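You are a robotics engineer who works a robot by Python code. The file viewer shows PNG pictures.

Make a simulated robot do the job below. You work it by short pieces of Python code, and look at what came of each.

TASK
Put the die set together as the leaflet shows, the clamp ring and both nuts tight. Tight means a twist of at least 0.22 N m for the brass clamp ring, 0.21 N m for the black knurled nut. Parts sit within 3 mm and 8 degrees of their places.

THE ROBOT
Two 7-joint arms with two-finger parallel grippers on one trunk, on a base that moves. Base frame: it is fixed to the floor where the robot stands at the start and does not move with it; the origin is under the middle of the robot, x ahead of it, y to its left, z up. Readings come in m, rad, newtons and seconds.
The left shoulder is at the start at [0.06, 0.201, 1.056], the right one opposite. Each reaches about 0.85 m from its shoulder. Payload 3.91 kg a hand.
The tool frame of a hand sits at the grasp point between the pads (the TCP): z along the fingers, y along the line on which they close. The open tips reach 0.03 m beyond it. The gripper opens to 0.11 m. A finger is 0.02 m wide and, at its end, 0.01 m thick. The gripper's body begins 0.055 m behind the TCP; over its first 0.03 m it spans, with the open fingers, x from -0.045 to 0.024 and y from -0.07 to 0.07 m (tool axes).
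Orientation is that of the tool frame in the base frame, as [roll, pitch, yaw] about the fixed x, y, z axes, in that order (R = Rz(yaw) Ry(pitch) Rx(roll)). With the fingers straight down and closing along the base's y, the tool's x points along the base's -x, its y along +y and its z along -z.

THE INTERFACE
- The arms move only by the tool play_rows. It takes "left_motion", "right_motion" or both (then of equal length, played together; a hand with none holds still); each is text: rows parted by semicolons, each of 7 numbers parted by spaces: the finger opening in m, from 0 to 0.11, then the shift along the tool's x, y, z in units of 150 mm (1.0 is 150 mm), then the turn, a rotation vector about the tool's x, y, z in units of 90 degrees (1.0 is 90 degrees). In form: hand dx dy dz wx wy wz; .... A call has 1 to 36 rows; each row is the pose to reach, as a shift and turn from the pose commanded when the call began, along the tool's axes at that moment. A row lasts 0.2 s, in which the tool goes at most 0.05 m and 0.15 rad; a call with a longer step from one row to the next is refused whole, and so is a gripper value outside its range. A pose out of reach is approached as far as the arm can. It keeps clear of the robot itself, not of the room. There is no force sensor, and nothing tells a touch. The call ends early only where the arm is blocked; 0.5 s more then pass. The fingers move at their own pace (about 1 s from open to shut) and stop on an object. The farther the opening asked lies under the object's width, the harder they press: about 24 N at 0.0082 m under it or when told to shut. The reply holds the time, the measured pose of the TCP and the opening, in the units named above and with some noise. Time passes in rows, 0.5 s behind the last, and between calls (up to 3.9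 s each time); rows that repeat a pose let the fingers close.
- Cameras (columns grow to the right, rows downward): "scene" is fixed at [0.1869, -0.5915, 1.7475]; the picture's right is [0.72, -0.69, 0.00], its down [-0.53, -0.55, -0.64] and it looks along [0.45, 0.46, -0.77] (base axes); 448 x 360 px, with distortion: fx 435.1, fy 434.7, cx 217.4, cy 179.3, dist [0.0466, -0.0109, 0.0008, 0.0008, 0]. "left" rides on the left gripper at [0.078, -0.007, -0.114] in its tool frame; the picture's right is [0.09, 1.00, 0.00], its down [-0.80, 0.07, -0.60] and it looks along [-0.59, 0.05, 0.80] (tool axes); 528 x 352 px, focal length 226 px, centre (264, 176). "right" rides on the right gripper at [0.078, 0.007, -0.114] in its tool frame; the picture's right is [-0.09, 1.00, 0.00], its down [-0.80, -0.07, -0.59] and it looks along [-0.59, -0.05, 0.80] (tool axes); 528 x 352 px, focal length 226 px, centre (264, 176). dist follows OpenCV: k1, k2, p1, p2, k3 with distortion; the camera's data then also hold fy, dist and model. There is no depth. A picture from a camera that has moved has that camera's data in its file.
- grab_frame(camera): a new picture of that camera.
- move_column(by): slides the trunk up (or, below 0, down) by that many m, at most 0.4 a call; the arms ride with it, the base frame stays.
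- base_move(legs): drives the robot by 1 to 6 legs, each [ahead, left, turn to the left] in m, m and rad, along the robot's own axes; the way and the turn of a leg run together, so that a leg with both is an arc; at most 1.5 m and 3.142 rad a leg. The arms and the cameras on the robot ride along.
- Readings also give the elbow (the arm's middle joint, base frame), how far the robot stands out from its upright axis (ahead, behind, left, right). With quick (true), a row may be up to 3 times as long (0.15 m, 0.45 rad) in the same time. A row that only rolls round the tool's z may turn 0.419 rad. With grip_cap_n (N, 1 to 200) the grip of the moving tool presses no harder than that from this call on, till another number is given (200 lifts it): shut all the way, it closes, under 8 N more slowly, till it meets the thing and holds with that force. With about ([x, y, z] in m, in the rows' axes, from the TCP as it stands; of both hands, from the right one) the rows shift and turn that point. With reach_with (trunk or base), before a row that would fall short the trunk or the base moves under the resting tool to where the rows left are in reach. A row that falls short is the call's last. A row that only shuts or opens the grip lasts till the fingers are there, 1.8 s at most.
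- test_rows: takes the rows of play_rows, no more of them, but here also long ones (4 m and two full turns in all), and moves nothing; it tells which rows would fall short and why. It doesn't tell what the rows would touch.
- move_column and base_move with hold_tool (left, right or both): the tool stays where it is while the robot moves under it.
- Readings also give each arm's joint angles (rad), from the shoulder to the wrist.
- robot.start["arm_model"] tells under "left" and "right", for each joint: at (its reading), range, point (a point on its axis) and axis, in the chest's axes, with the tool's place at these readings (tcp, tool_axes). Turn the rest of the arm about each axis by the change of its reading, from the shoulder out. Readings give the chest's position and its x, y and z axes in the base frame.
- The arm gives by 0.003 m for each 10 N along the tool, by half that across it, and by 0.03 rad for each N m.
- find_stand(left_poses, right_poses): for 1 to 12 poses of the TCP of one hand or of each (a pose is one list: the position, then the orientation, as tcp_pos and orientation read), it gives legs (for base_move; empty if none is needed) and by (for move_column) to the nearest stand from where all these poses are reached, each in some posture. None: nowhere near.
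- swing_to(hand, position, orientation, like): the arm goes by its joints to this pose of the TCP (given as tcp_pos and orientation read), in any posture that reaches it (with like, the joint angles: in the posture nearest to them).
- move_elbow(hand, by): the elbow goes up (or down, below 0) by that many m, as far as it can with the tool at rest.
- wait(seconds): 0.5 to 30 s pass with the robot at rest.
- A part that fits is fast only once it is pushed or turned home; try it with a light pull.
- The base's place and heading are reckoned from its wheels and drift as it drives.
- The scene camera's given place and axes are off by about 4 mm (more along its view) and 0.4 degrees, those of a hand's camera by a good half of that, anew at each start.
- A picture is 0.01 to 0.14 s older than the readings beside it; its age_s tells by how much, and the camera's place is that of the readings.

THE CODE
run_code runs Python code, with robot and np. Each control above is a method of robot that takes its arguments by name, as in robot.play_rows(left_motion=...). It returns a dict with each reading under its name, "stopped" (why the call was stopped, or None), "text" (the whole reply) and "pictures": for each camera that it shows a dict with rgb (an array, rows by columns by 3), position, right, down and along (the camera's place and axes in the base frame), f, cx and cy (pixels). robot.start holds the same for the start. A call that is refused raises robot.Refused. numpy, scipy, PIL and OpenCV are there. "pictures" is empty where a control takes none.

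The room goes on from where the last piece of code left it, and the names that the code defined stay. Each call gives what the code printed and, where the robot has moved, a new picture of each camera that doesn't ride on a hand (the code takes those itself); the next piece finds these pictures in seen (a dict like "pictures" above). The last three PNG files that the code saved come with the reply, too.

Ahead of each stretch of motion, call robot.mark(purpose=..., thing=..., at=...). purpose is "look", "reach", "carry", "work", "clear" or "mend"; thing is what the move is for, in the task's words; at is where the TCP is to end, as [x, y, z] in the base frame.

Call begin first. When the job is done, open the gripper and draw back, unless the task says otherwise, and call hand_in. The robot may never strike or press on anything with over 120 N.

Request:
begin()

```text
The code runs in /workdir/runs/start0.
time: 0.0
left_tcp_pos: [0.3665, 0.0908, 1.151]
left_orientation: [3.14, -0.002, 3.141]
left_gripper_width: 0.1098
left_joint angles: [-0.63, 0.202, -0.044, 1.648, -0.281, 1.494, 0.639]
left_elbow: [0.1155, 0.2782, 1.3813]
right_tcp_pos: [0.2733, -0.5228, 1.0989]
right_orientation: [3.14, 0.0, -3.141]
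right_gripper_width: 0.1098
right_joint angles: [0.791, -0.026, -0.002, 1.58, -0.25, 1.34, -0.766]
right_elbow: [0.0549, -0.311, 1.3753]
trunk travel left (down, up): [-0.5, 0.09]
robot x, y, heading: [-0.0031, -0.0003, 0.001]
stands out: [0.418, 0.287, 0.349, 0.593]
chest position: [0.0015, 0.0002, 1.0559]
chest axes: [[1.0, 0.0, -0.001], [0.0, 1.0, 0.0007], [0.001, -0.0007, 1.0]]
at 0 s; pictures: scene
```

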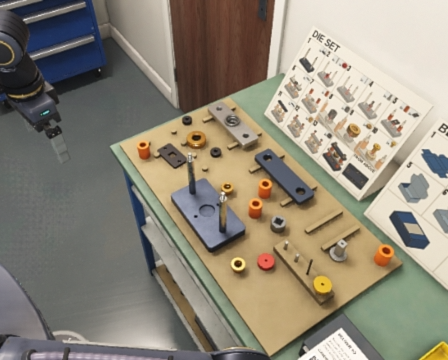

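```python
import numpy as np, cv2
from PIL import Image
print(robot.start.keys())
print(robot.start['arm_model'])
for c in ['scene','left','right']:
    r=robot.grab_frame(camera=c)
    print(r.keys())
    p=r['pictures'][c]
    print({k:v for k,v in p.items() if k!='rgb'})
    im=Image.fromarray(p['rgb'])
    im=im.resize((im.width*3,im.height*3),Image.LANCZOS); im.save(c+'.png')
```

```text
dict_keys(['stopped', 'text', 'time', 'left_tcp_pos', 'left_orientation', 'left_gripper_width', 'left_joint angles', 'left_elbow', 'right_tcp_pos', 'right_orientation', 'right_gripper_width', 'right_joint angles', 'right_elbow', 'trunk travel left (down, up)', 'robot x, y, heading', 'stands out', 'chest position', 'chest axes', 'pictures', 'arm_model'])
{'left': {'at': [-0.63076, 0.20263, -0.04294, 1.64759, -0.2817, 1.49418, 0.63827], 'range': [[-2.25147, 2.25147], [-1.46608, 2.05949], [-2.56563, 2.56563], [0.03491, 2.6529], [-2.86234, 2.86234], [-2.00713, 2.00713], [-3.00197, 3.00197]], 'point': [[0.0591, 0.1469, -0.151], [0.0589, 0.2022, 0.0001], [0.0753, 0.225, 0.0976], [0.1135, 0.2783, 0.3249], [0.1935, 0.219, 0.3174], [0.3634, 0.0929, 0.3014], [0.3635, 0.0929, 0.2314]], 'axis': [[-0.001, 0.3436, 0.9391], [0.59, 0.7584, -0.2769], [-0.1616, -0.2251, -0.9609], [0.5555, 0.784, -0.2771], [-0.8009, 0.594, 0.0753], [0.5957, 0.8032, 0.0], [-0.001, 0.0007, 1.0]], 'slides': [False, False, False, False, False, False, False], 'tcp': [0.3636, 0.0928, 0.0964], 'tool_axes': [[-1.0, 0.0, -0.001], [0.0, 1.0, -0.0007], [0.001, -0.0007, -1.0]]}, 'right': {'at': [0.79133, -0.02618, -0.00175, 1.57952, -0.24976, 1.34076, -0.76637], 'range': [[-2.25147, 2.25147], [-1.46608, 2.05949], [-2.56563, 2.56563], [0.03491, 2.6529], [-2.86234, 2.86234], [-2.00713, 2.00713], [-3.00197, 3.00197]], 'point': [[0.0591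, -0.1455, -0.1508], [0.0589, -0.2006, 0.0004], [0.057, -0.2335, 0.0963], [0.0524, -0.3103, 0.3201], [0.1225, -0.3778, 0.2974], [0.2713, -0.5211, 0.2493], [0.2714, -0.5211, 0.1793]], 'axis': [[0.001, 0.3422, -0.9396], [0.7111, 0.6605, 0.2413], [-0.0193, -0.3246, 0.9457], [0.7123, 0.6592, 0.2409], [0.7018, -0.6754, -0.2268], [0.6935, 0.7205, 0.0001], [0.001, -0.0008, -1.0]], 'slides': [False, False, False, False, False, False, False], 'tcp': [0.2716, -0.5212, 0.0443], 'tool_axes': [[-1.0, 0.0, -0.001], [0.0, 1.0, -0.0008], [0.001, -0.0008, -1.0]]}}
dict_keys(['stopped', 'text', 'taken', 'pictures'])
{'position': array([ 0.1869, -0.5915,  1.7475]), 'right': array([ 0.7197, -0.6943,  0.    ]), 'down': array([-0.5319, -0.5513, -0.6428]), 'along': array([ 0.4463,  0.4626, -0.7661]), 'f': 435.1, 'cx': 217.4, 'cy': 179.3, 'fy': 434.7, 'dist': array([ 0.0466, -0.0109,  0.0008,  0.0008,  0.    ]), 'model': 'radial', 'age_s': 0.13}
dict_keys(['stopped', 'text', 'taken', 'pictures'])
{'position': array([0.2879, 0.0845, 1.2648]), 'right': array([-0.0893,  0.996 ,  0.0011]), 'down': array([0.8013, 0.0712, 0.5941]), 'along': array([ 0.5917,  0.054 , -0.8044]), 'f': 226.3, 'cx': 264.0, 'cy': 176.0, 'age_s': 0.125}
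dict_keys(['stopped', 'text', 'taken', 'pictures'])
{'position': array([ 0.1958, -0.5161,  1.2134]), 'right': array([ 8.830e-02,  9.961e-01, -6.000e-04]), 'down': array([ 0.8018, -0.0707,  0.5934]), 'along': array([ 0.5911, -0.0529, -0.8048]), 'f': 226.3, 'cx': 264.0, 'cy': 176.0, 'age_s': 0.115}
at 0 s; pictures: scene.png, left.png, right.png
```

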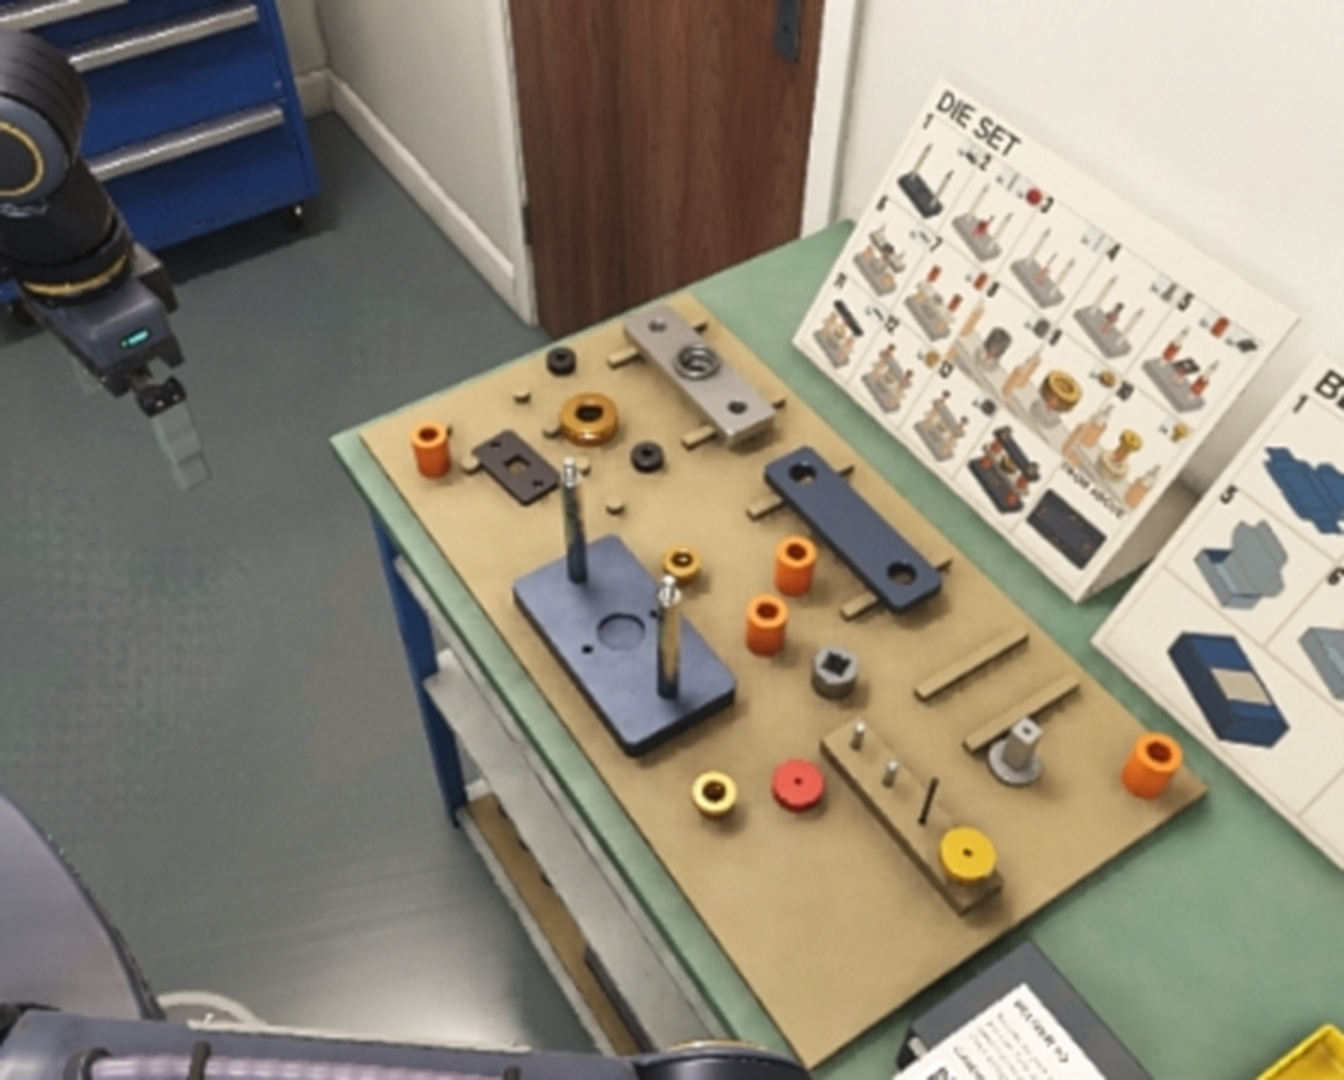

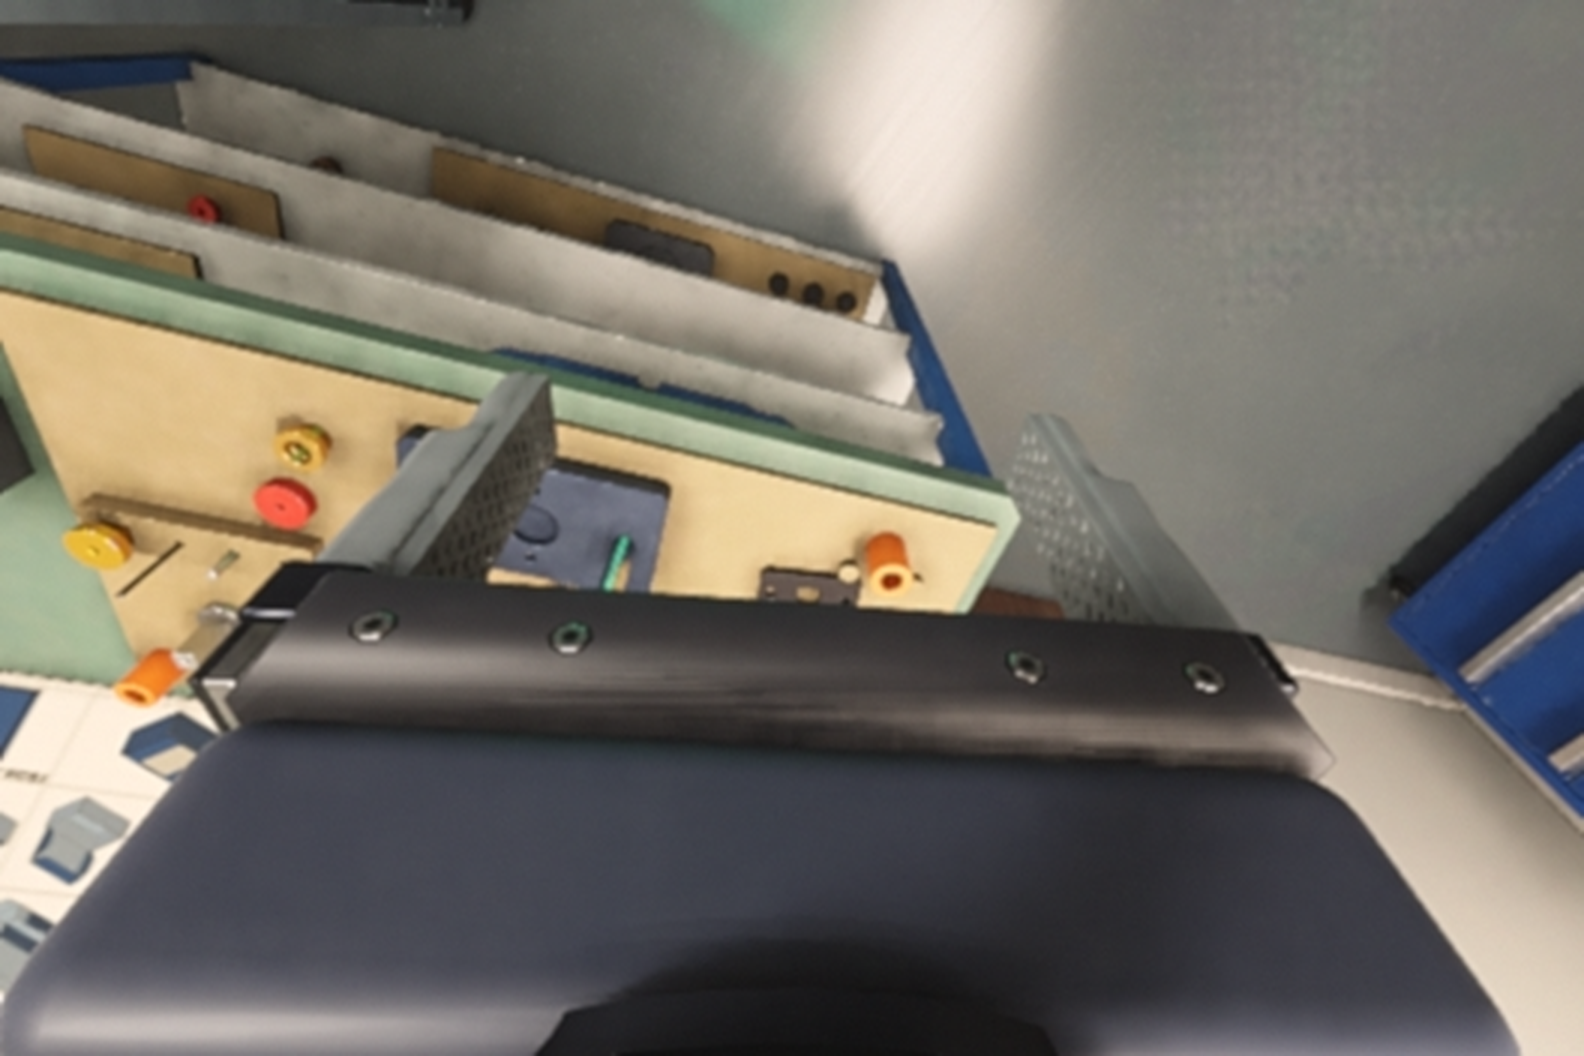

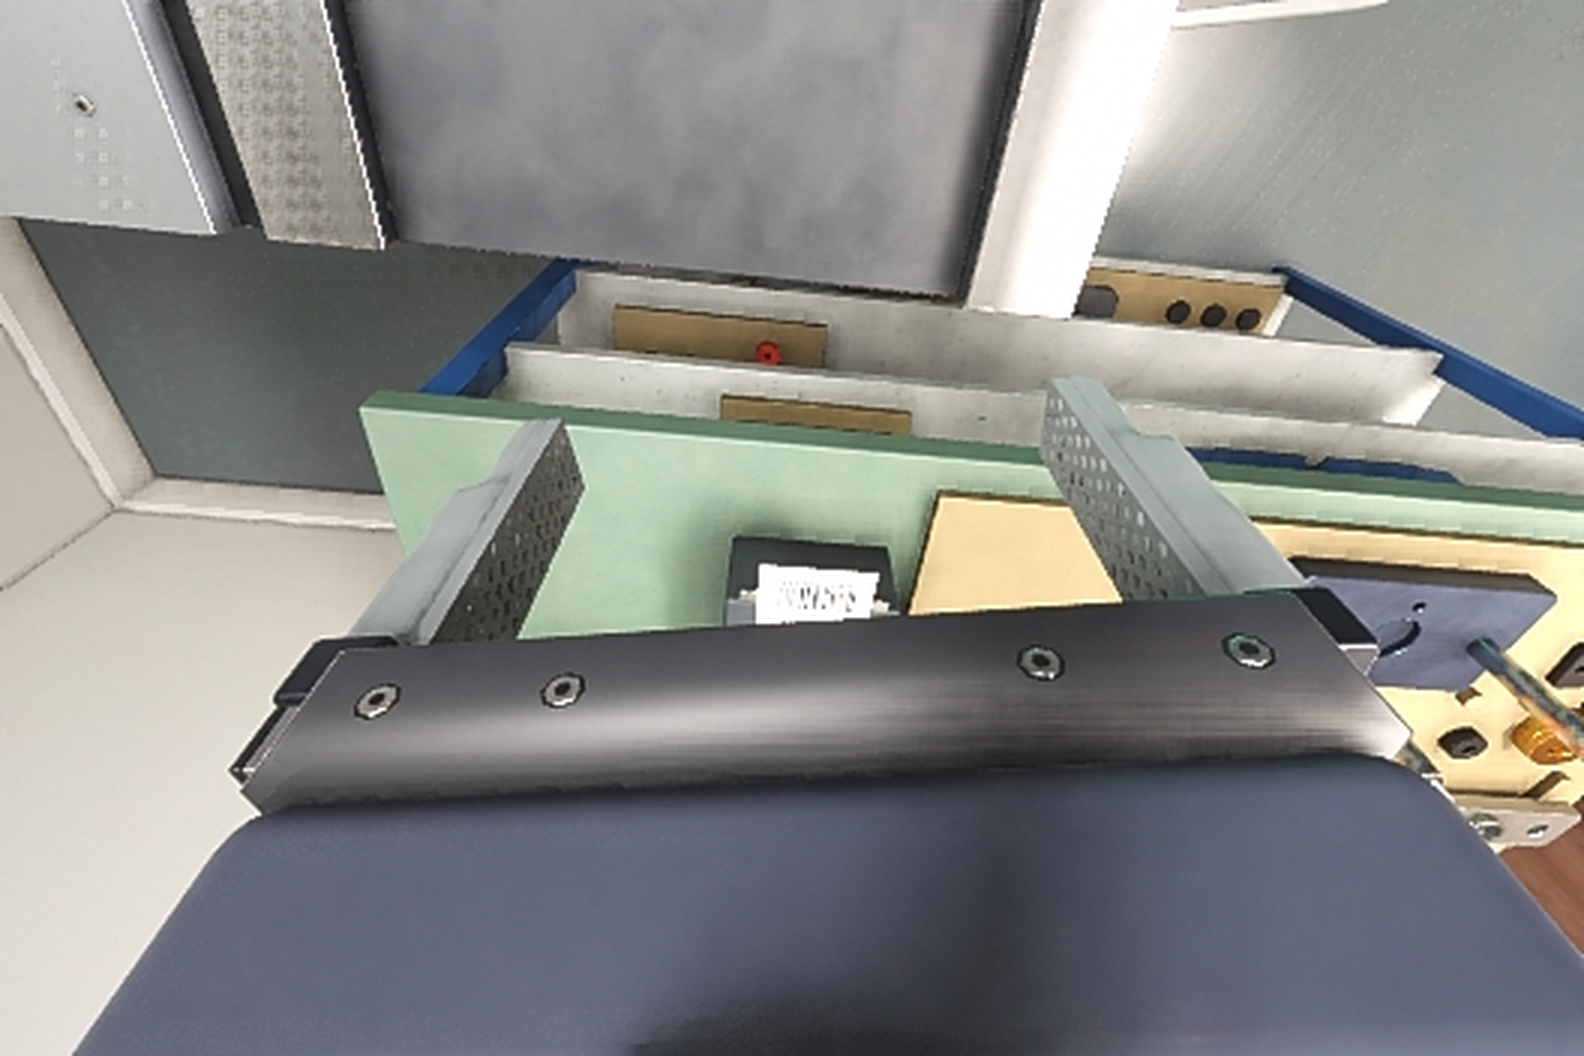

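```python
def grab(c,n=1):
    ims=[]
    for i in range(n):
        r=robot.grab_frame(camera=c); p=r['pictures'][c]; ims.append(p['rgb'].astype(np.float32))
    p=dict(p); p['rgb']=np.mean(ims,0); return p
def crop(p,x0,y0,x1,y1,s,fn,grid=0):
    im=np.clip(p['rgb'],0,255).astype(np.uint8)[y0:y1,x0:x1]
    im=cv2.resize(im,None,fx=s,fy=s,interpolation=cv2.INTER_CUBIC)
    if grid:
        for x in range((x0//grid+1)*grid,x1,grid):
            X=int((x-x0+0.5)*s); cv2.line(im,(X,0),(X,8),(255,0,0),1); cv2.putText(im,str(x),(X-10,20),0,0.4,(255,0,0),1)
        for y in range((y0//grid+1)*grid,y1,grid):
            Y=int((y-y0+0.5)*s); cv2.line(im,(0,Y),(8,Y),(255,0,0),1); cv2.putText(im,str(y),(10,Y+4),0,0.4,(255,0,0),1)
    Image.fromarray(im).save(fn)
S0=grab('scene',12)
crop(S0,255,20,448,215,7,'a.png',20)
crop(S0,110,90,280,260,8,'b.png',10)
crop(S0,220,160,410,330,7,'c.png',10)
```

```text
at 0 s; pictures: a.png, b.png, c.png
```

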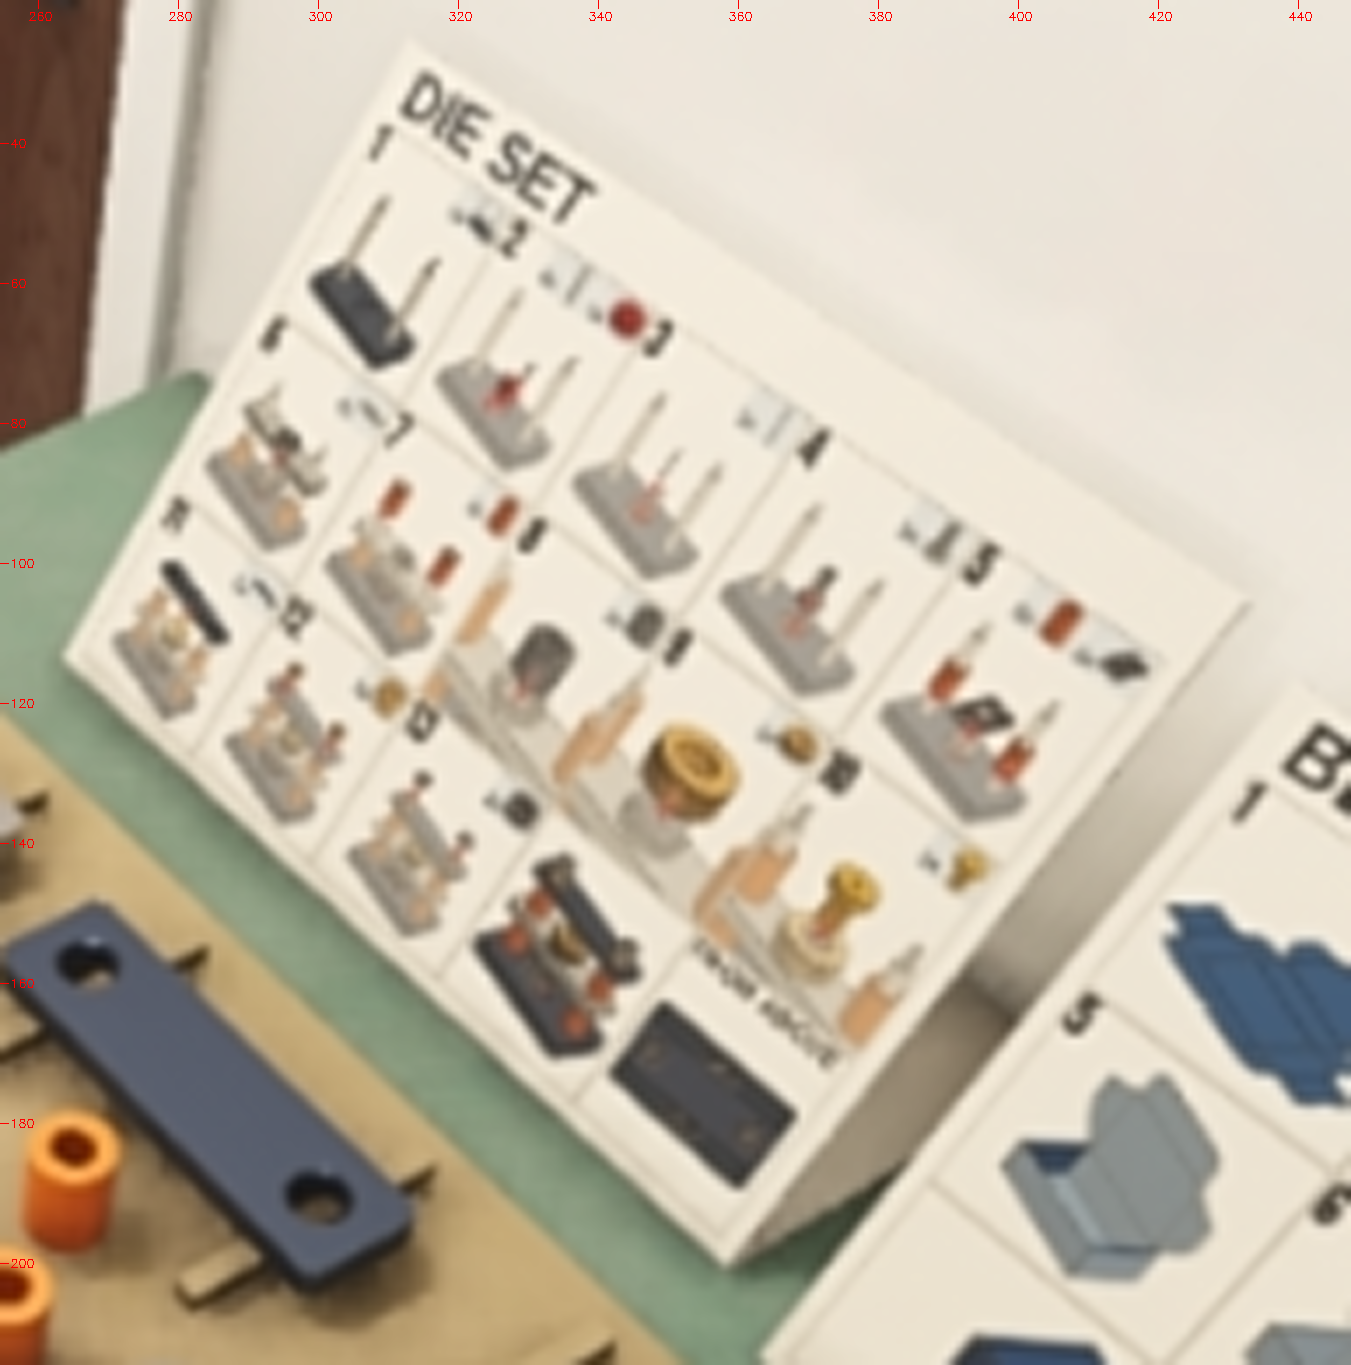

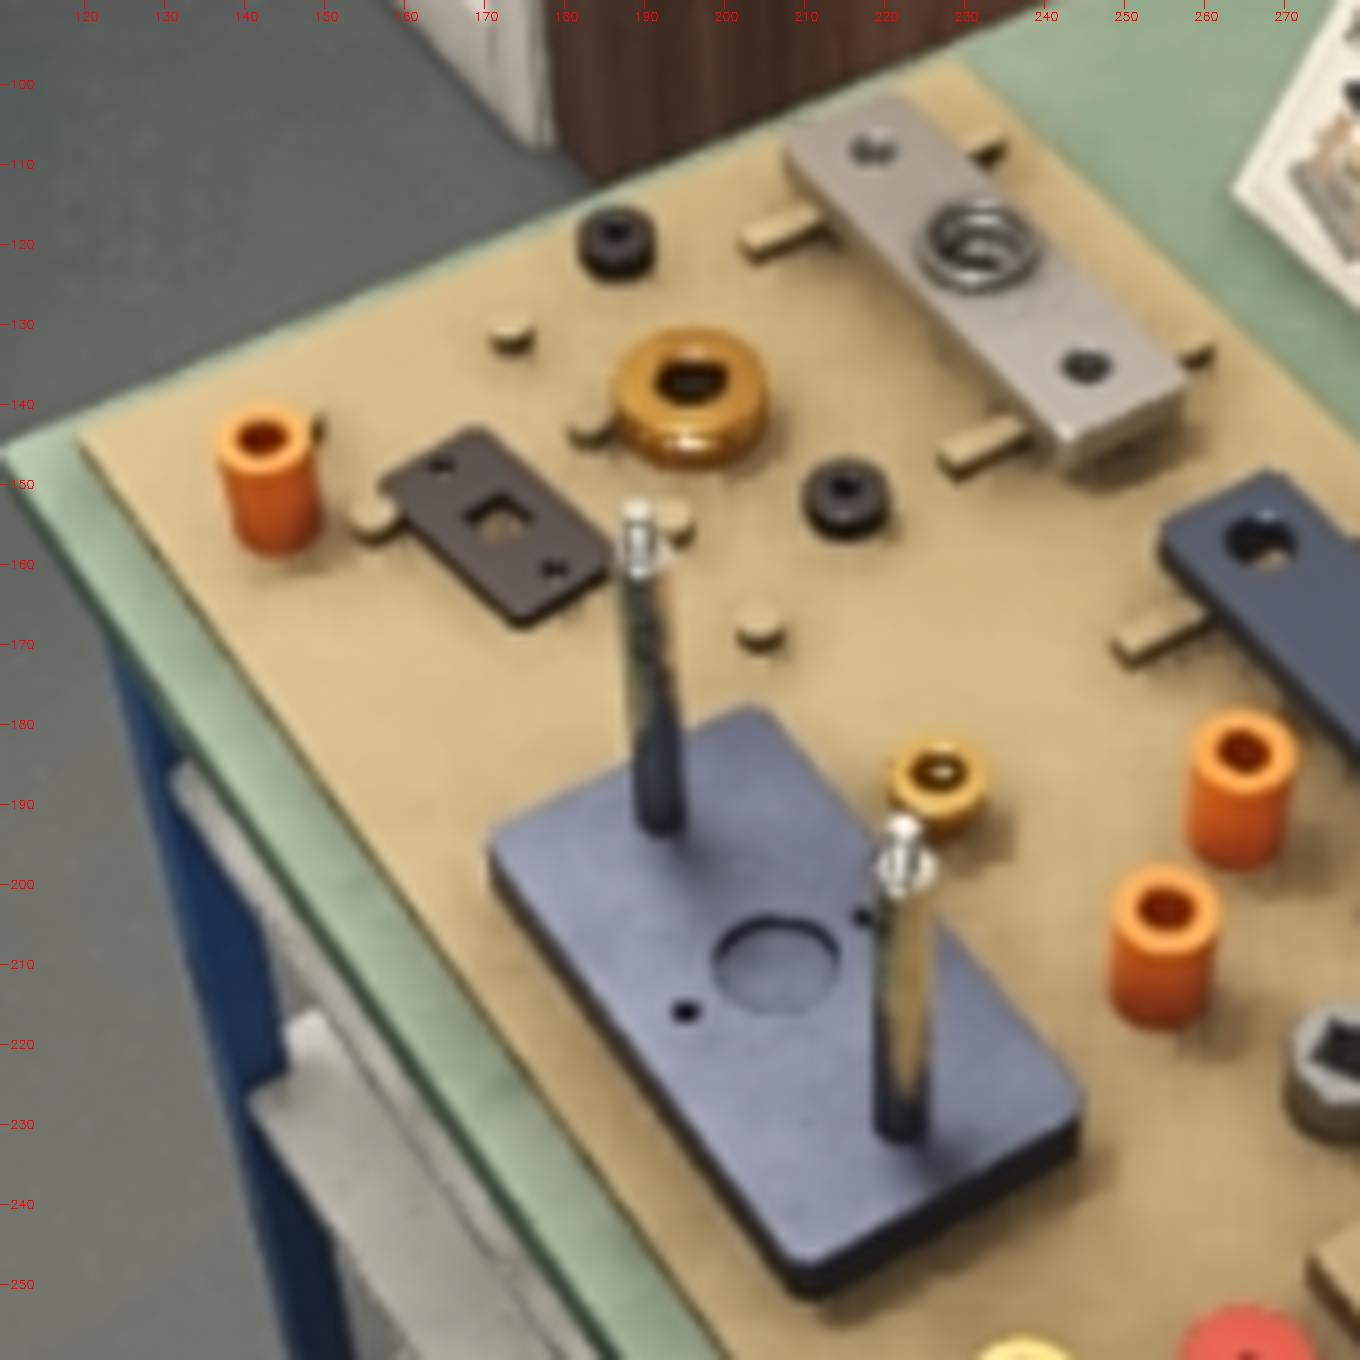

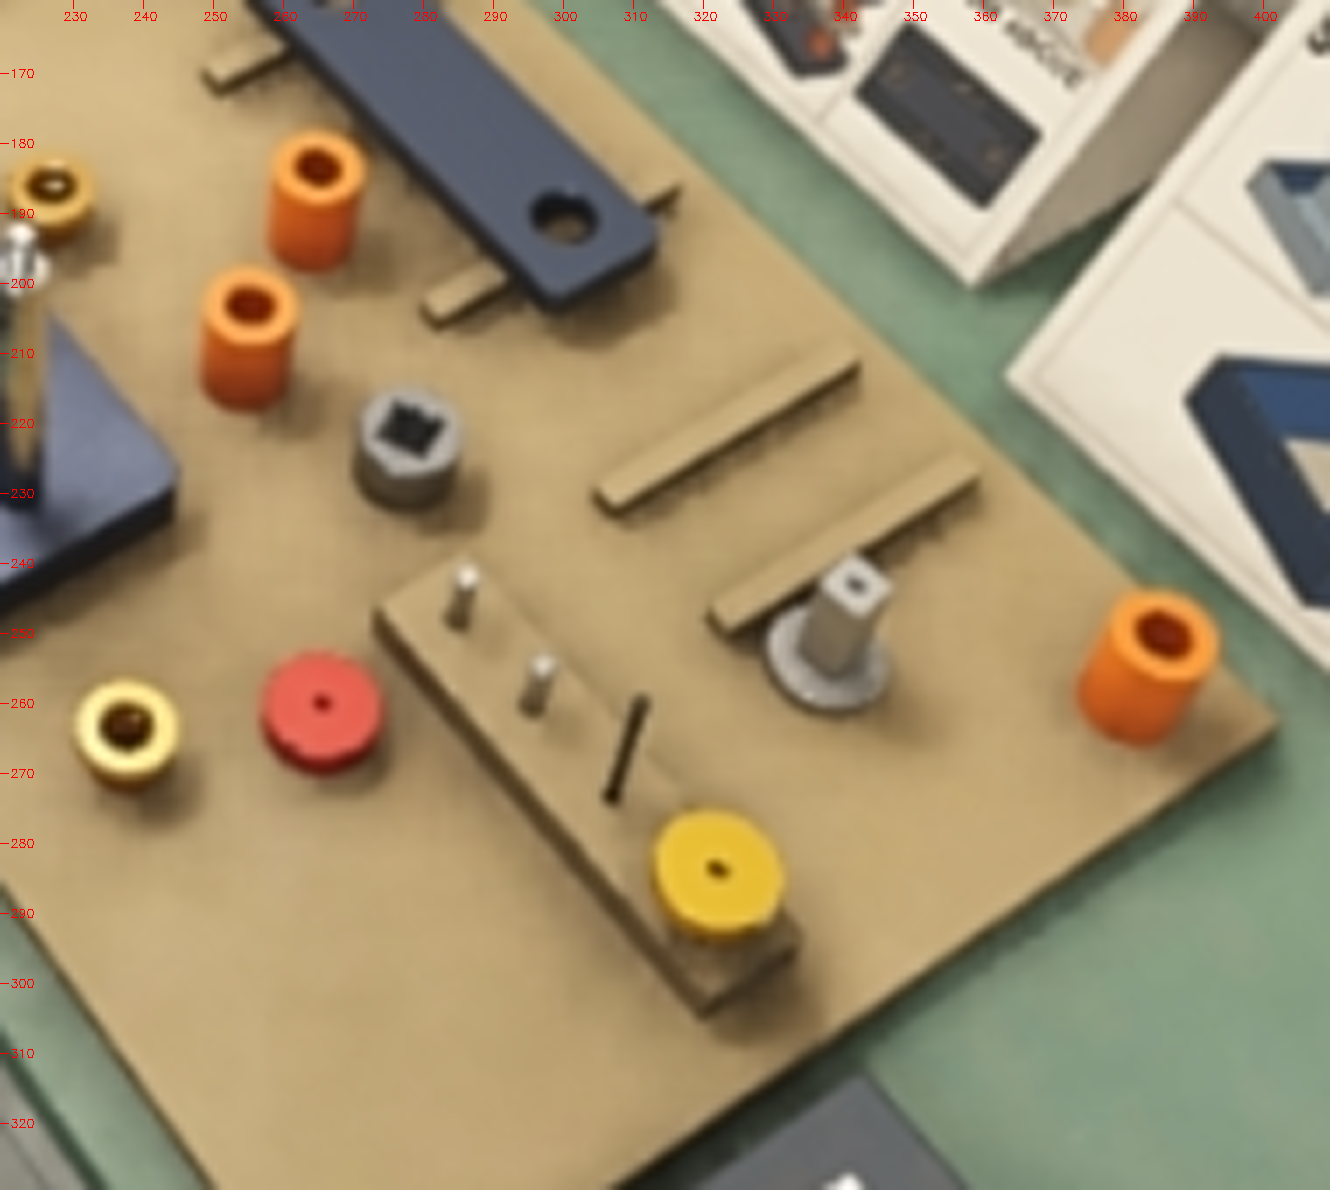

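```python
from scipy.spatial.transform import Rotation as Rot
from scipy.optimize import least_squares
np.set_printoptions(precision=4,suppress=True,linewidth=150)
def ray(p,u,v):
    x=(u-p['cx'])/p['f']; y=(v-p['cy'])/p.get('fy',p['f'])
    if 'dist' in p:
        K=np.array([[p['f'],0,p['cx']],[0,p['fy'],p['cy']],[0,0,1.]])
        x,y=cv2.undistortPoints(np.array([[[u,v]]],float),K,np.array(p['dist'],float))[0,0]
    d=x*np.array(p['right'])+y*np.array(p['down'])+np.array(p['along']); return np.array(p['position']),d/np.linalg.norm(d)
def proj(p,X):
    X=np.atleast_2d(X)-p['position']; z=X@p['along']; x=X@p['right']/z; y=X@p['down']/z
    if 'dist' in p:
        k1,k2,p1,p2,k3=p['dist']; r2=x*x+y*y; k=1+k1*r2+k2*r2**2+k3*r2**3
        x,y=x*k+2*p1*x*y+p2*(r2+2*x*x), y*k+p1*(r2+2*y*y)+2*p2*x*y
    return np.stack([x*p['f']+p['cx'],y*p.get('fy',p['f'])+p['cy']],1)
def onz(p,u,v,z):
    o,d=ray(p,u,v); return o+d*(z-o[2])/d[2]
def tri(*obs):
    A=np.zeros((3,3));b=np.zeros(3)
    rs=[ray(*o) for o in obs]
    for o,d in rs:
        M=np.eye(3)-np.outer(d,d);A+=M;b+=M@o
    X=np.linalg.solve(A,b)
    return X,[round(float(np.linalg.norm(np.cross(X-o,d))*1000),1) for o,d in rs]
L0=grab('left',6);R0=grab('right',6)
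f=lambda x:(x+.5)/3-.5
print('red',tri((S0,265.5,260),(L0,f(283),f(505))))
print('yellow',tri((S0,322,283.7),(L0,f(96),f(548))))
print('orange',tri((S0,142.2,144.2),(L0,f(891),f(580))))
print('board corner',tri((S0,119.5,144.5),(L0,f(996),f(524))))
print('hole',tri((S0,195.2,216),(R0,f(1419),f(607))))
print('board corner2',tri((S0,f(812),f(1068)),(R0,f(940),f(492))))
```

```text
red (array([ 0.6331, -0.2938,  0.8168]), [2.7, 2.7])
yellow (array([ 0.6662, -0.4302,  0.8455]), [2.4, 2.4])
orange (array([0.6455, 0.1986, 0.8441]), [3.0, 3.0])
board corner (array([0.622 , 0.294 , 0.7884]), [4.0, 4.0])
hole (array([ 0.5854, -0.0885,  0.8417]), [6.2, 6.2])
board corner2 (array([ 0.4863, -0.4372,  0.7845]), [6.4, 6.4])
at 0 s; pictures: none, as the robot has not moved
```

```python
zb=0.80
pts={'base c':(206.5,210,.02),'postL':(192,192.5,.02),'postR':(222.3,230.5,.02),'red':(265.5,260,.012),'yellow':(322,283.7,.045),'pin1':(285,248.5,.015),'pin2':(295.5,260.5,.015),'blackpin':(307,273.5,.015),
'punch':(337.5,253.5,.005),'or1':(142.2,144.2,.04),'or2':(264.7,183.5,.04),'or3':(255,203.3,.04),'or4':(385.5,250.3,.04),'stripper':(171.7,154.3,.005),'ring':(196,137,.02),'nut1':(186.7,118.6,.012),'nut2':(215,150.5,.012),'bush1':(227,186,.02),'bush2':(237.5,263.3,.02),'collet':(278,221,.02),'grey':(231.8,120,.025),'blue':(283,174,.02),
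'b1':(119.5,144.5,0),'b2':(230,97,0),'b3':(402,262,0),'b4':(270.3,355.6,0),'lf bl':(263.5,113.3,-.005),'lf br':(358.3,200.5,-.005)}
for k,(u,v,h) in pts.items(): print(k,onz(S0,u,v,zb+h))
A=onz(S0,263.5,113.3,.795);B=onz(S0,358.3,200.5,.795)
e=(B-A)/np.linalg.norm(B-A)
for P,uv in((A,(313,25.5)),(B,(433.3,105.3))):
    o,d=ray(S0,*uv); t=((P-o)@e)/(d@e); print(o+t*d)
```

```text
base c [ 0.6335 -0.0874  0.82  ]
postL [ 0.6451 -0.0173  0.82  ]
postR [ 0.6186 -0.1618  0.82  ]
red [ 0.6384 -0.2913  0.812 ]
yellow [ 0.6691 -0.4294  0.845 ]
pin1 [ 0.6954 -0.3041  0.815 ]
pin2 [ 0.6881 -0.3432  0.815 ]
blackpin [ 0.6807 -0.3838  0.815 ]
punch [ 0.7831 -0.3993  0.805 ]
or1 [0.6506 0.2051 0.84  ]
or2 [ 0.7972 -0.1428  0.84  ]
or3 [ 0.7293 -0.1701  0.84  ]
or4 [ 0.85   -0.4793  0.84  ]
stripper [0.7056 0.1417 0.805 ]
ring [0.7968 0.1341 0.82  ]
nut1 [0.8366 0.2224 0.812 ]
nut2 [0.8044 0.0588 0.812 ]
bush1 [ 0.7295 -0.0671  0.82  ]
bush2 [ 0.5797 -0.2535  0.82  ]
collet [ 0.7421 -0.2404  0.82  ]
grey [0.9247 0.1085 0.825 ]
blue [ 0.8733 -0.1453  0.82  ]
b1 [0.6207 0.2869 0.8   ]
b2 [1.0214 0.2123 0.8   ]
b3 [ 0.8794 -0.5195  0.8   ]
b4 [ 0.4821 -0.4459  0.8   ]
lf bl [1.046 0.082 0.795]
lf br [ 0.9662 -0.3378  0.795 ]
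[1.196  0.0535 1.0574]
[ 1.1164 -0.3663  1.0593]
at 0 s; pictures: none, as the robot has not moved
```

```python
crop(L0,0,0,330,130,4,'a.png',20)
crop(R0,0,0,528,180,3,'b.png',20)
crop(S0,0,220,300,360,5,'c.png',20)
D=[np.pi,0,np.pi-0.185]
lp=[[0.925,0.11,0.83]+D,[0.65,0.2,0.83]+D,[0.6335,-0.087,0.98]+D,[0.6335,-0.087,0.83]+D,[0.8366,0.22,0.83]+D]
rp=[[0.85,-0.48,0.83]+D,[0.873,-0.145,0.83]+D,[0.6335,-0.087,0.98]+D,[0.6335,-0.087,0.83]+D,[0.58,-0.25,0.83]+D]
print(robot.find_stand(left_poses=lp,right_poses=rp))
for uv in [(120,134),(345,154),(500,168)]: print('edge',onz(R0,*uv,0.79))
for uv in [(0,84),(180,130),(338,172)]: print('edgeL',onz(L0,*uv,0.79))
for z in (0,0.1,0.2,0.3,0.4,0.5,0.6,0.7): print(z,onz(R0,321,99,z),onz(R0,129,81,z),onz(L0,157,6,z),onz(R0,462,0,z),onz(L0,294,87,z))
```

```text
{'stopped': None, 'text': 'legs: None\nby: None', 'legs': None, 'by': None, 'pictures': {}}
edge [ 0.3746 -0.828   0.79  ]
edge [ 0.4632 -0.3637  0.79  ]
edge [ 0.5313 -0.0097  0.79  ]
edgeL [ 0.4557 -0.431   0.79  ]
edgeL [ 0.5249 -0.0849  0.79  ]
edgeL [0.6075 0.3051 0.79  ]
0 [ 0.6062 -0.2485  0.    ] [ 0.4283 -1.2272  0.    ] [ 0.3202 -0.391   0.    ] [0.2387 0.3207 0.    ] [0.6105 0.2771 0.    ]
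0.1 [ 0.5724 -0.2706  0.1   ] [ 0.4091 -1.1686  0.1   ] [ 0.3177 -0.3534  0.1   ] [0.2352 0.2517 0.1   ] [0.585  0.2619 0.1   ]
0.2 [ 0.5385 -0.2926  0.2   ] [ 0.3899 -1.11    0.2   ] [ 0.3151 -0.3158  0.2   ] [0.2316 0.1828 0.2   ] [0.5595 0.2466 0.2   ]
0.3 [ 0.5047 -0.3147  0.3   ] [ 0.3708 -1.0514  0.3   ] [ 0.3126 -0.2782  0.3   ] [0.2281 0.1138 0.3   ] [0.534  0.2314 0.3   ]
0.4 [ 0.4709 -0.3367  0.4   ] [ 0.3516 -0.9928  0.4   ] [ 0.31   -0.2406  0.4   ] [0.2245 0.0448 0.4   ] [0.5085 0.2162 0.4   ]
0.5 [ 0.4371 -0.3588  0.5   ] [ 0.3325 -0.9342  0.5   ] [ 0.3074 -0.203   0.5   ] [ 0.221  -0.0241  0.5   ] [0.483 0.201 0.5  ]
0.6 [ 0.4033 -0.3808  0.6   ] [ 0.3133 -0.8756  0.6   ] [ 0.3049 -0.1654  0.6   ] [ 0.2175 -0.0931  0.6   ] [0.4575 0.1857 0.6   ]
0.7 [ 0.3694 -0.4029  0.7   ] [ 0.2942 -0.817   0.7   ] [ 0.3023 -0.1278  0.7   ] [ 0.2139 -0.1621  0.7   ] [0.432  0.1705 0.7   ]
at 0 s; pictures: scene, a.png, b.png, c.png
```

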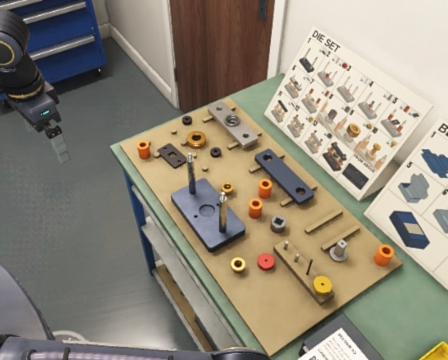

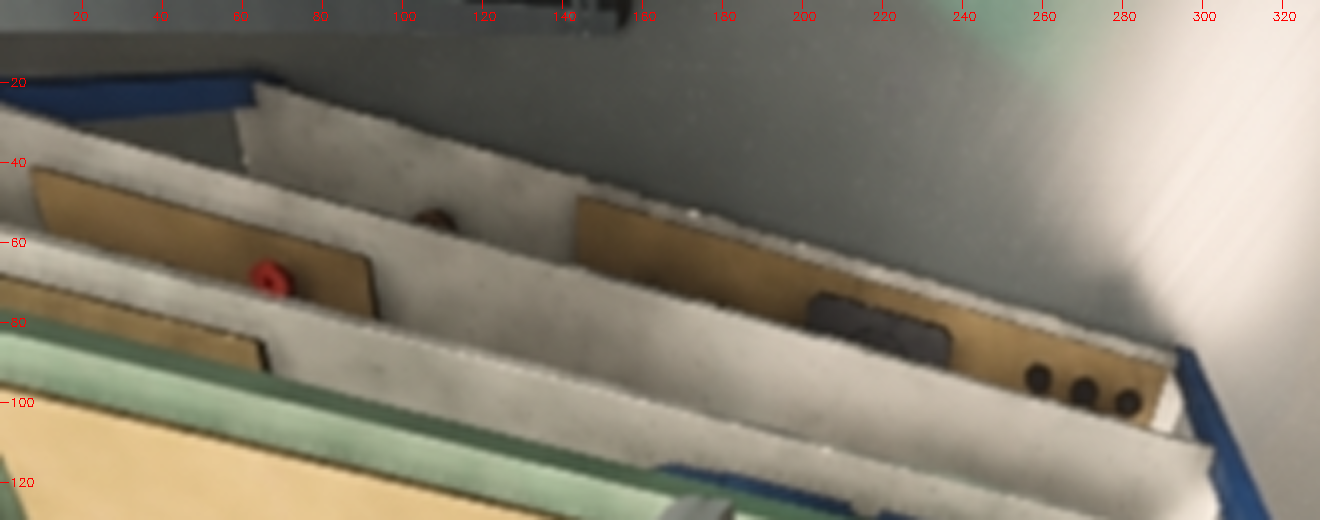

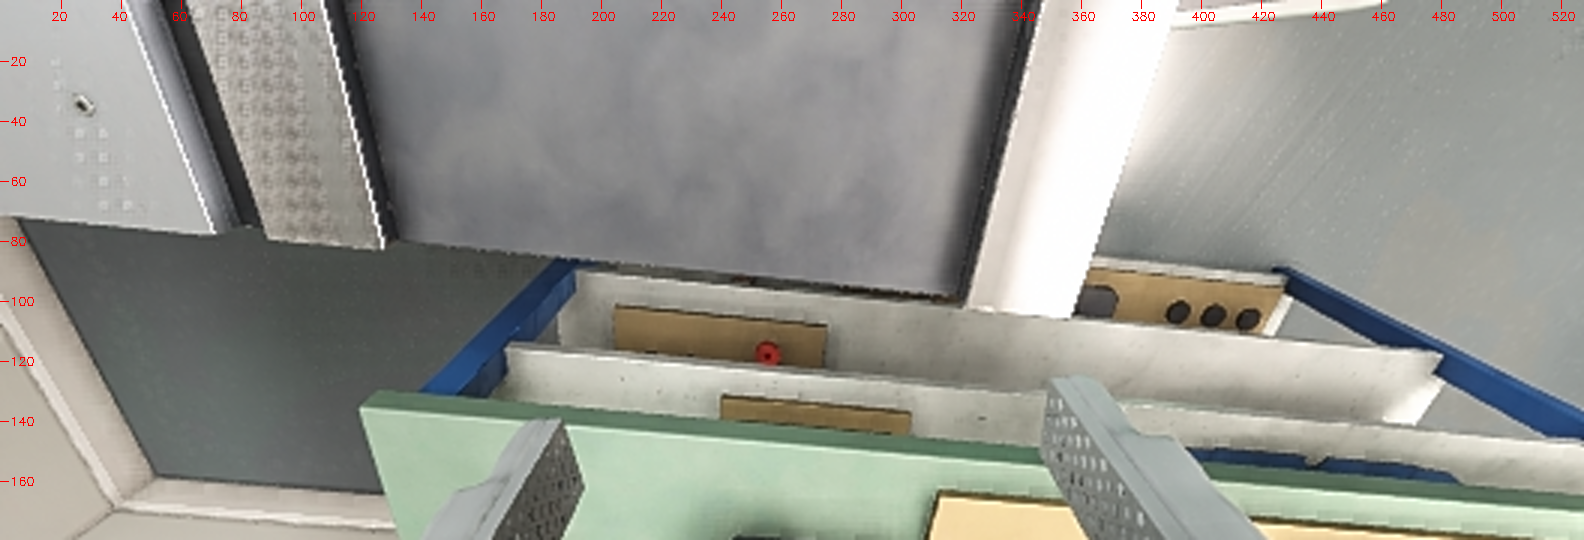

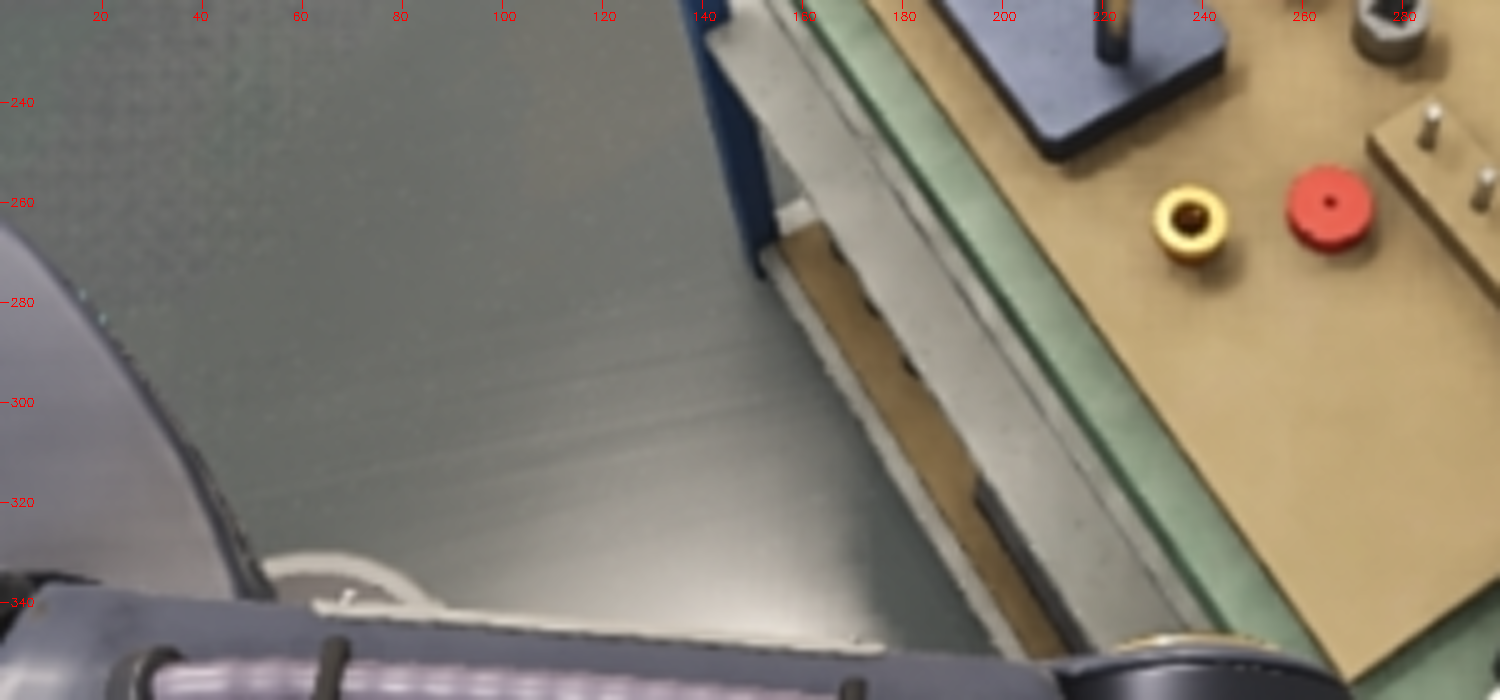

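```python
for z in (0.1,0.15,0.2,0.25,0.3,0.35): print(z,onz(S0,63,330,z),onz(S0,52,333,z),onz(S0,86,340,z),onz(R0,392,10,z),onz(R0,462,1,z))
for z in (0.7,0.8,0.85,0.9,1.0): print(z,onz(S0,175,349,z),onz(S0,63,340,z),onz(R0,357,105,z),onz(R0,391,0,z),onz(R0,72,77,z))
AM=robot.start['arm_model']
def fk(h,q):
    m=AM[h]; T=np.eye(4); pts=[]
    for i in range(7):
        a=np.array(m['axis'][i]);a/=np.linalg.norm(a);p=np.array(m['point'][i])
        pts.append(T[:3,:3]@p+T[:3,3])
        R=Rot.from_rotvec(a*(q[i]-m['at'][i])).as_matrix(); M=np.eye(4);M[:3,:3]=R;M[:3,3]=p-R@p; T=T@M
    Rt=np.array(m['tool_axes']).T
    return T[:3,:3]@np.array(m['tcp'])+T[:3,3],T[:3,:3]@Rt,pts
print(robot.find_stand(left_poses=lp))
print(robot.find_stand(right_poses=rp))
print(robot.find_stand(right_poses=rp[1:]))
print(robot.find_stand(left_poses=lp,right_poses=rp[1:]))
```

```text
0.1 [0.2054 0.2728 0.1   ] [0.17   0.2917 0.1   ] [0.2467 0.1796 0.1   ] [ 0.2433 -0.0113  0.1   ] [0.2384 0.253  0.1   ]
0.15 [0.2048 0.2466 0.15  ] [0.1705 0.2649 0.15  ] [0.2449 0.1562 0.15  ] [ 0.2411 -0.034   0.15  ] [0.2364 0.2185 0.15  ]
0.2 [0.2043 0.2203 0.2   ] [0.171  0.2381 0.2   ] [0.2431 0.1328 0.2   ] [ 0.239  -0.0566  0.2   ] [0.2345 0.1839 0.2   ]
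0.25 [0.2037 0.1941 0.25  ] [0.1715 0.2113 0.25  ] [0.2413 0.1094 0.25  ] [ 0.2369 -0.0793  0.25  ] [0.2326 0.1494 0.25  ]
0.3 [0.2032 0.1679 0.3   ] [0.1721 0.1845 0.3   ] [0.2395 0.086  0.3   ] [ 0.2347 -0.102   0.3   ] [0.2307 0.1149 0.3   ]
0.35 [0.2026 0.1416 0.35  ] [0.1726 0.1577 0.35  ] [0.2377 0.0626 0.35  ] [ 0.2326 -0.1247  0.35  ] [0.2288 0.0803 0.35  ]
0.7 [ 0.3629 -0.2651  0.7   ] [ 0.1861 -0.0631  0.7   ] [ 0.3905 -0.32    0.7   ] [ 0.2027 -0.2887  0.7   ] [ 0.2756 -0.9345  0.7   ]
0.8 [ 0.3461 -0.2962  0.8   ] [ 0.1862 -0.1135  0.8   ] [ 0.3525 -0.3582  0.8   ] [ 0.2014 -0.333   0.8   ] [ 0.2601 -0.853   0.8   ]
0.85 [ 0.3377 -0.3118  0.85  ] [ 0.1862 -0.1387  0.85  ] [ 0.3336 -0.3773  0.85  ] [ 0.2007 -0.3551  0.85  ] [ 0.2523 -0.8123  0.85  ]
0.9 [ 0.3293 -0.3274  0.9   ] [ 0.1863 -0.164   0.9   ] [ 0.3146 -0.3964  0.9   ] [ 0.2    -0.3773  0.9   ] [ 0.2445 -0.7715  0.9   ]
1.0 [ 0.3125 -0.3586  1.    ] [ 0.1864 -0.2144  1.    ] [ 0.2767 -0.4346  1.    ] [ 0.1987 -0.4216  1.    ] [ 0.229 -0.69   1.   ]
{'stopped': None, 'text': 'legs: [[0.225, 0.0, 0.0], [0.0, 0.0, -0.524]]\nby: 0.0', 'legs': [[0.225, 0.0, 0.0], [0.0, 0.0, -0.524]], 'by': 0.0, 'pictures': {}}
{'stopped': None, 'text': 'legs: [[0.225, 0.0, 0.0], [0.0, 0.0, 0.262]]\nby: 0.0', 'legs': [[0.225, 0.0, 0.0], [0.0, 0.0, 0.262]], 'by': 0.0, 'pictures': {}}
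{'stopped': None, 'text': 'legs: [[0.225, 0.0, 0.0], [0.0, 0.0, 0.262]]\nby: 0.0', 'legs': [[0.225, 0.0, 0.0], [0.0, 0.0, 0.262]], 'by': 0.0, 'pictures': {}}
{'stopped': None, 'text': 'legs: None\nby: None', 'legs': None, 'by': None, 'pictures': {}}
at 0 s; pictures: scene
```

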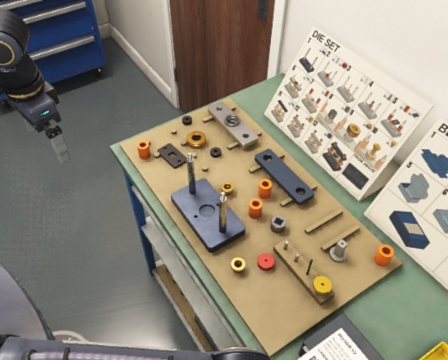

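```python
robot.mark(purpose='reach',thing='the die set parts on the bench',at=[0.63,-0.02,1.15])
r=robot.base_move(legs=[[0.255,-0.015,-0.187]])
print(r['text'])
L1=grab('left',4);R1=grab('right',4)
crop(L1,0,0,528,240,3,'a.png',20);crop(R1,0,0,528,240,3,'b.png',20)
```

```text
time: 2.4
left_tcp_pos: [0.6284, -0.0126, 1.1509]
left_orientation: [3.139, -0.001, 2.96]
left_gripper_width: 0.1098
left_joint angles: [-0.63, 0.204, -0.044, 1.646, -0.281, 1.496, 0.639]
left_elbow: [0.4125, 0.2162, 1.382]
right_tcp_pos: [0.4254, -0.5996, 1.0986]
right_orientation: [3.14, -0.003, 2.959]
right_gripper_width: 0.1098
right_joint angles: [0.791, -0.024, -0.002, 1.578, -0.25, 1.342, -0.766]
right_elbow: [0.2512, -0.3541, 1.3769]
trunk travel left (down, up): [-0.5, 0.09]
robot x, y, heading: [0.251, -0.0416, -0.188]
stands out: [0.419, 0.287, 0.349, 0.593]
chest position: [0.2527, -0.0375, 1.0559]
chest axes: [[0.9833, -0.1822, -0.0009], [0.1822, 0.9833, 0.0007], [0.0008, -0.0009, 1.0]]
at 2 s; pictures: scene, a.png, b.png
```

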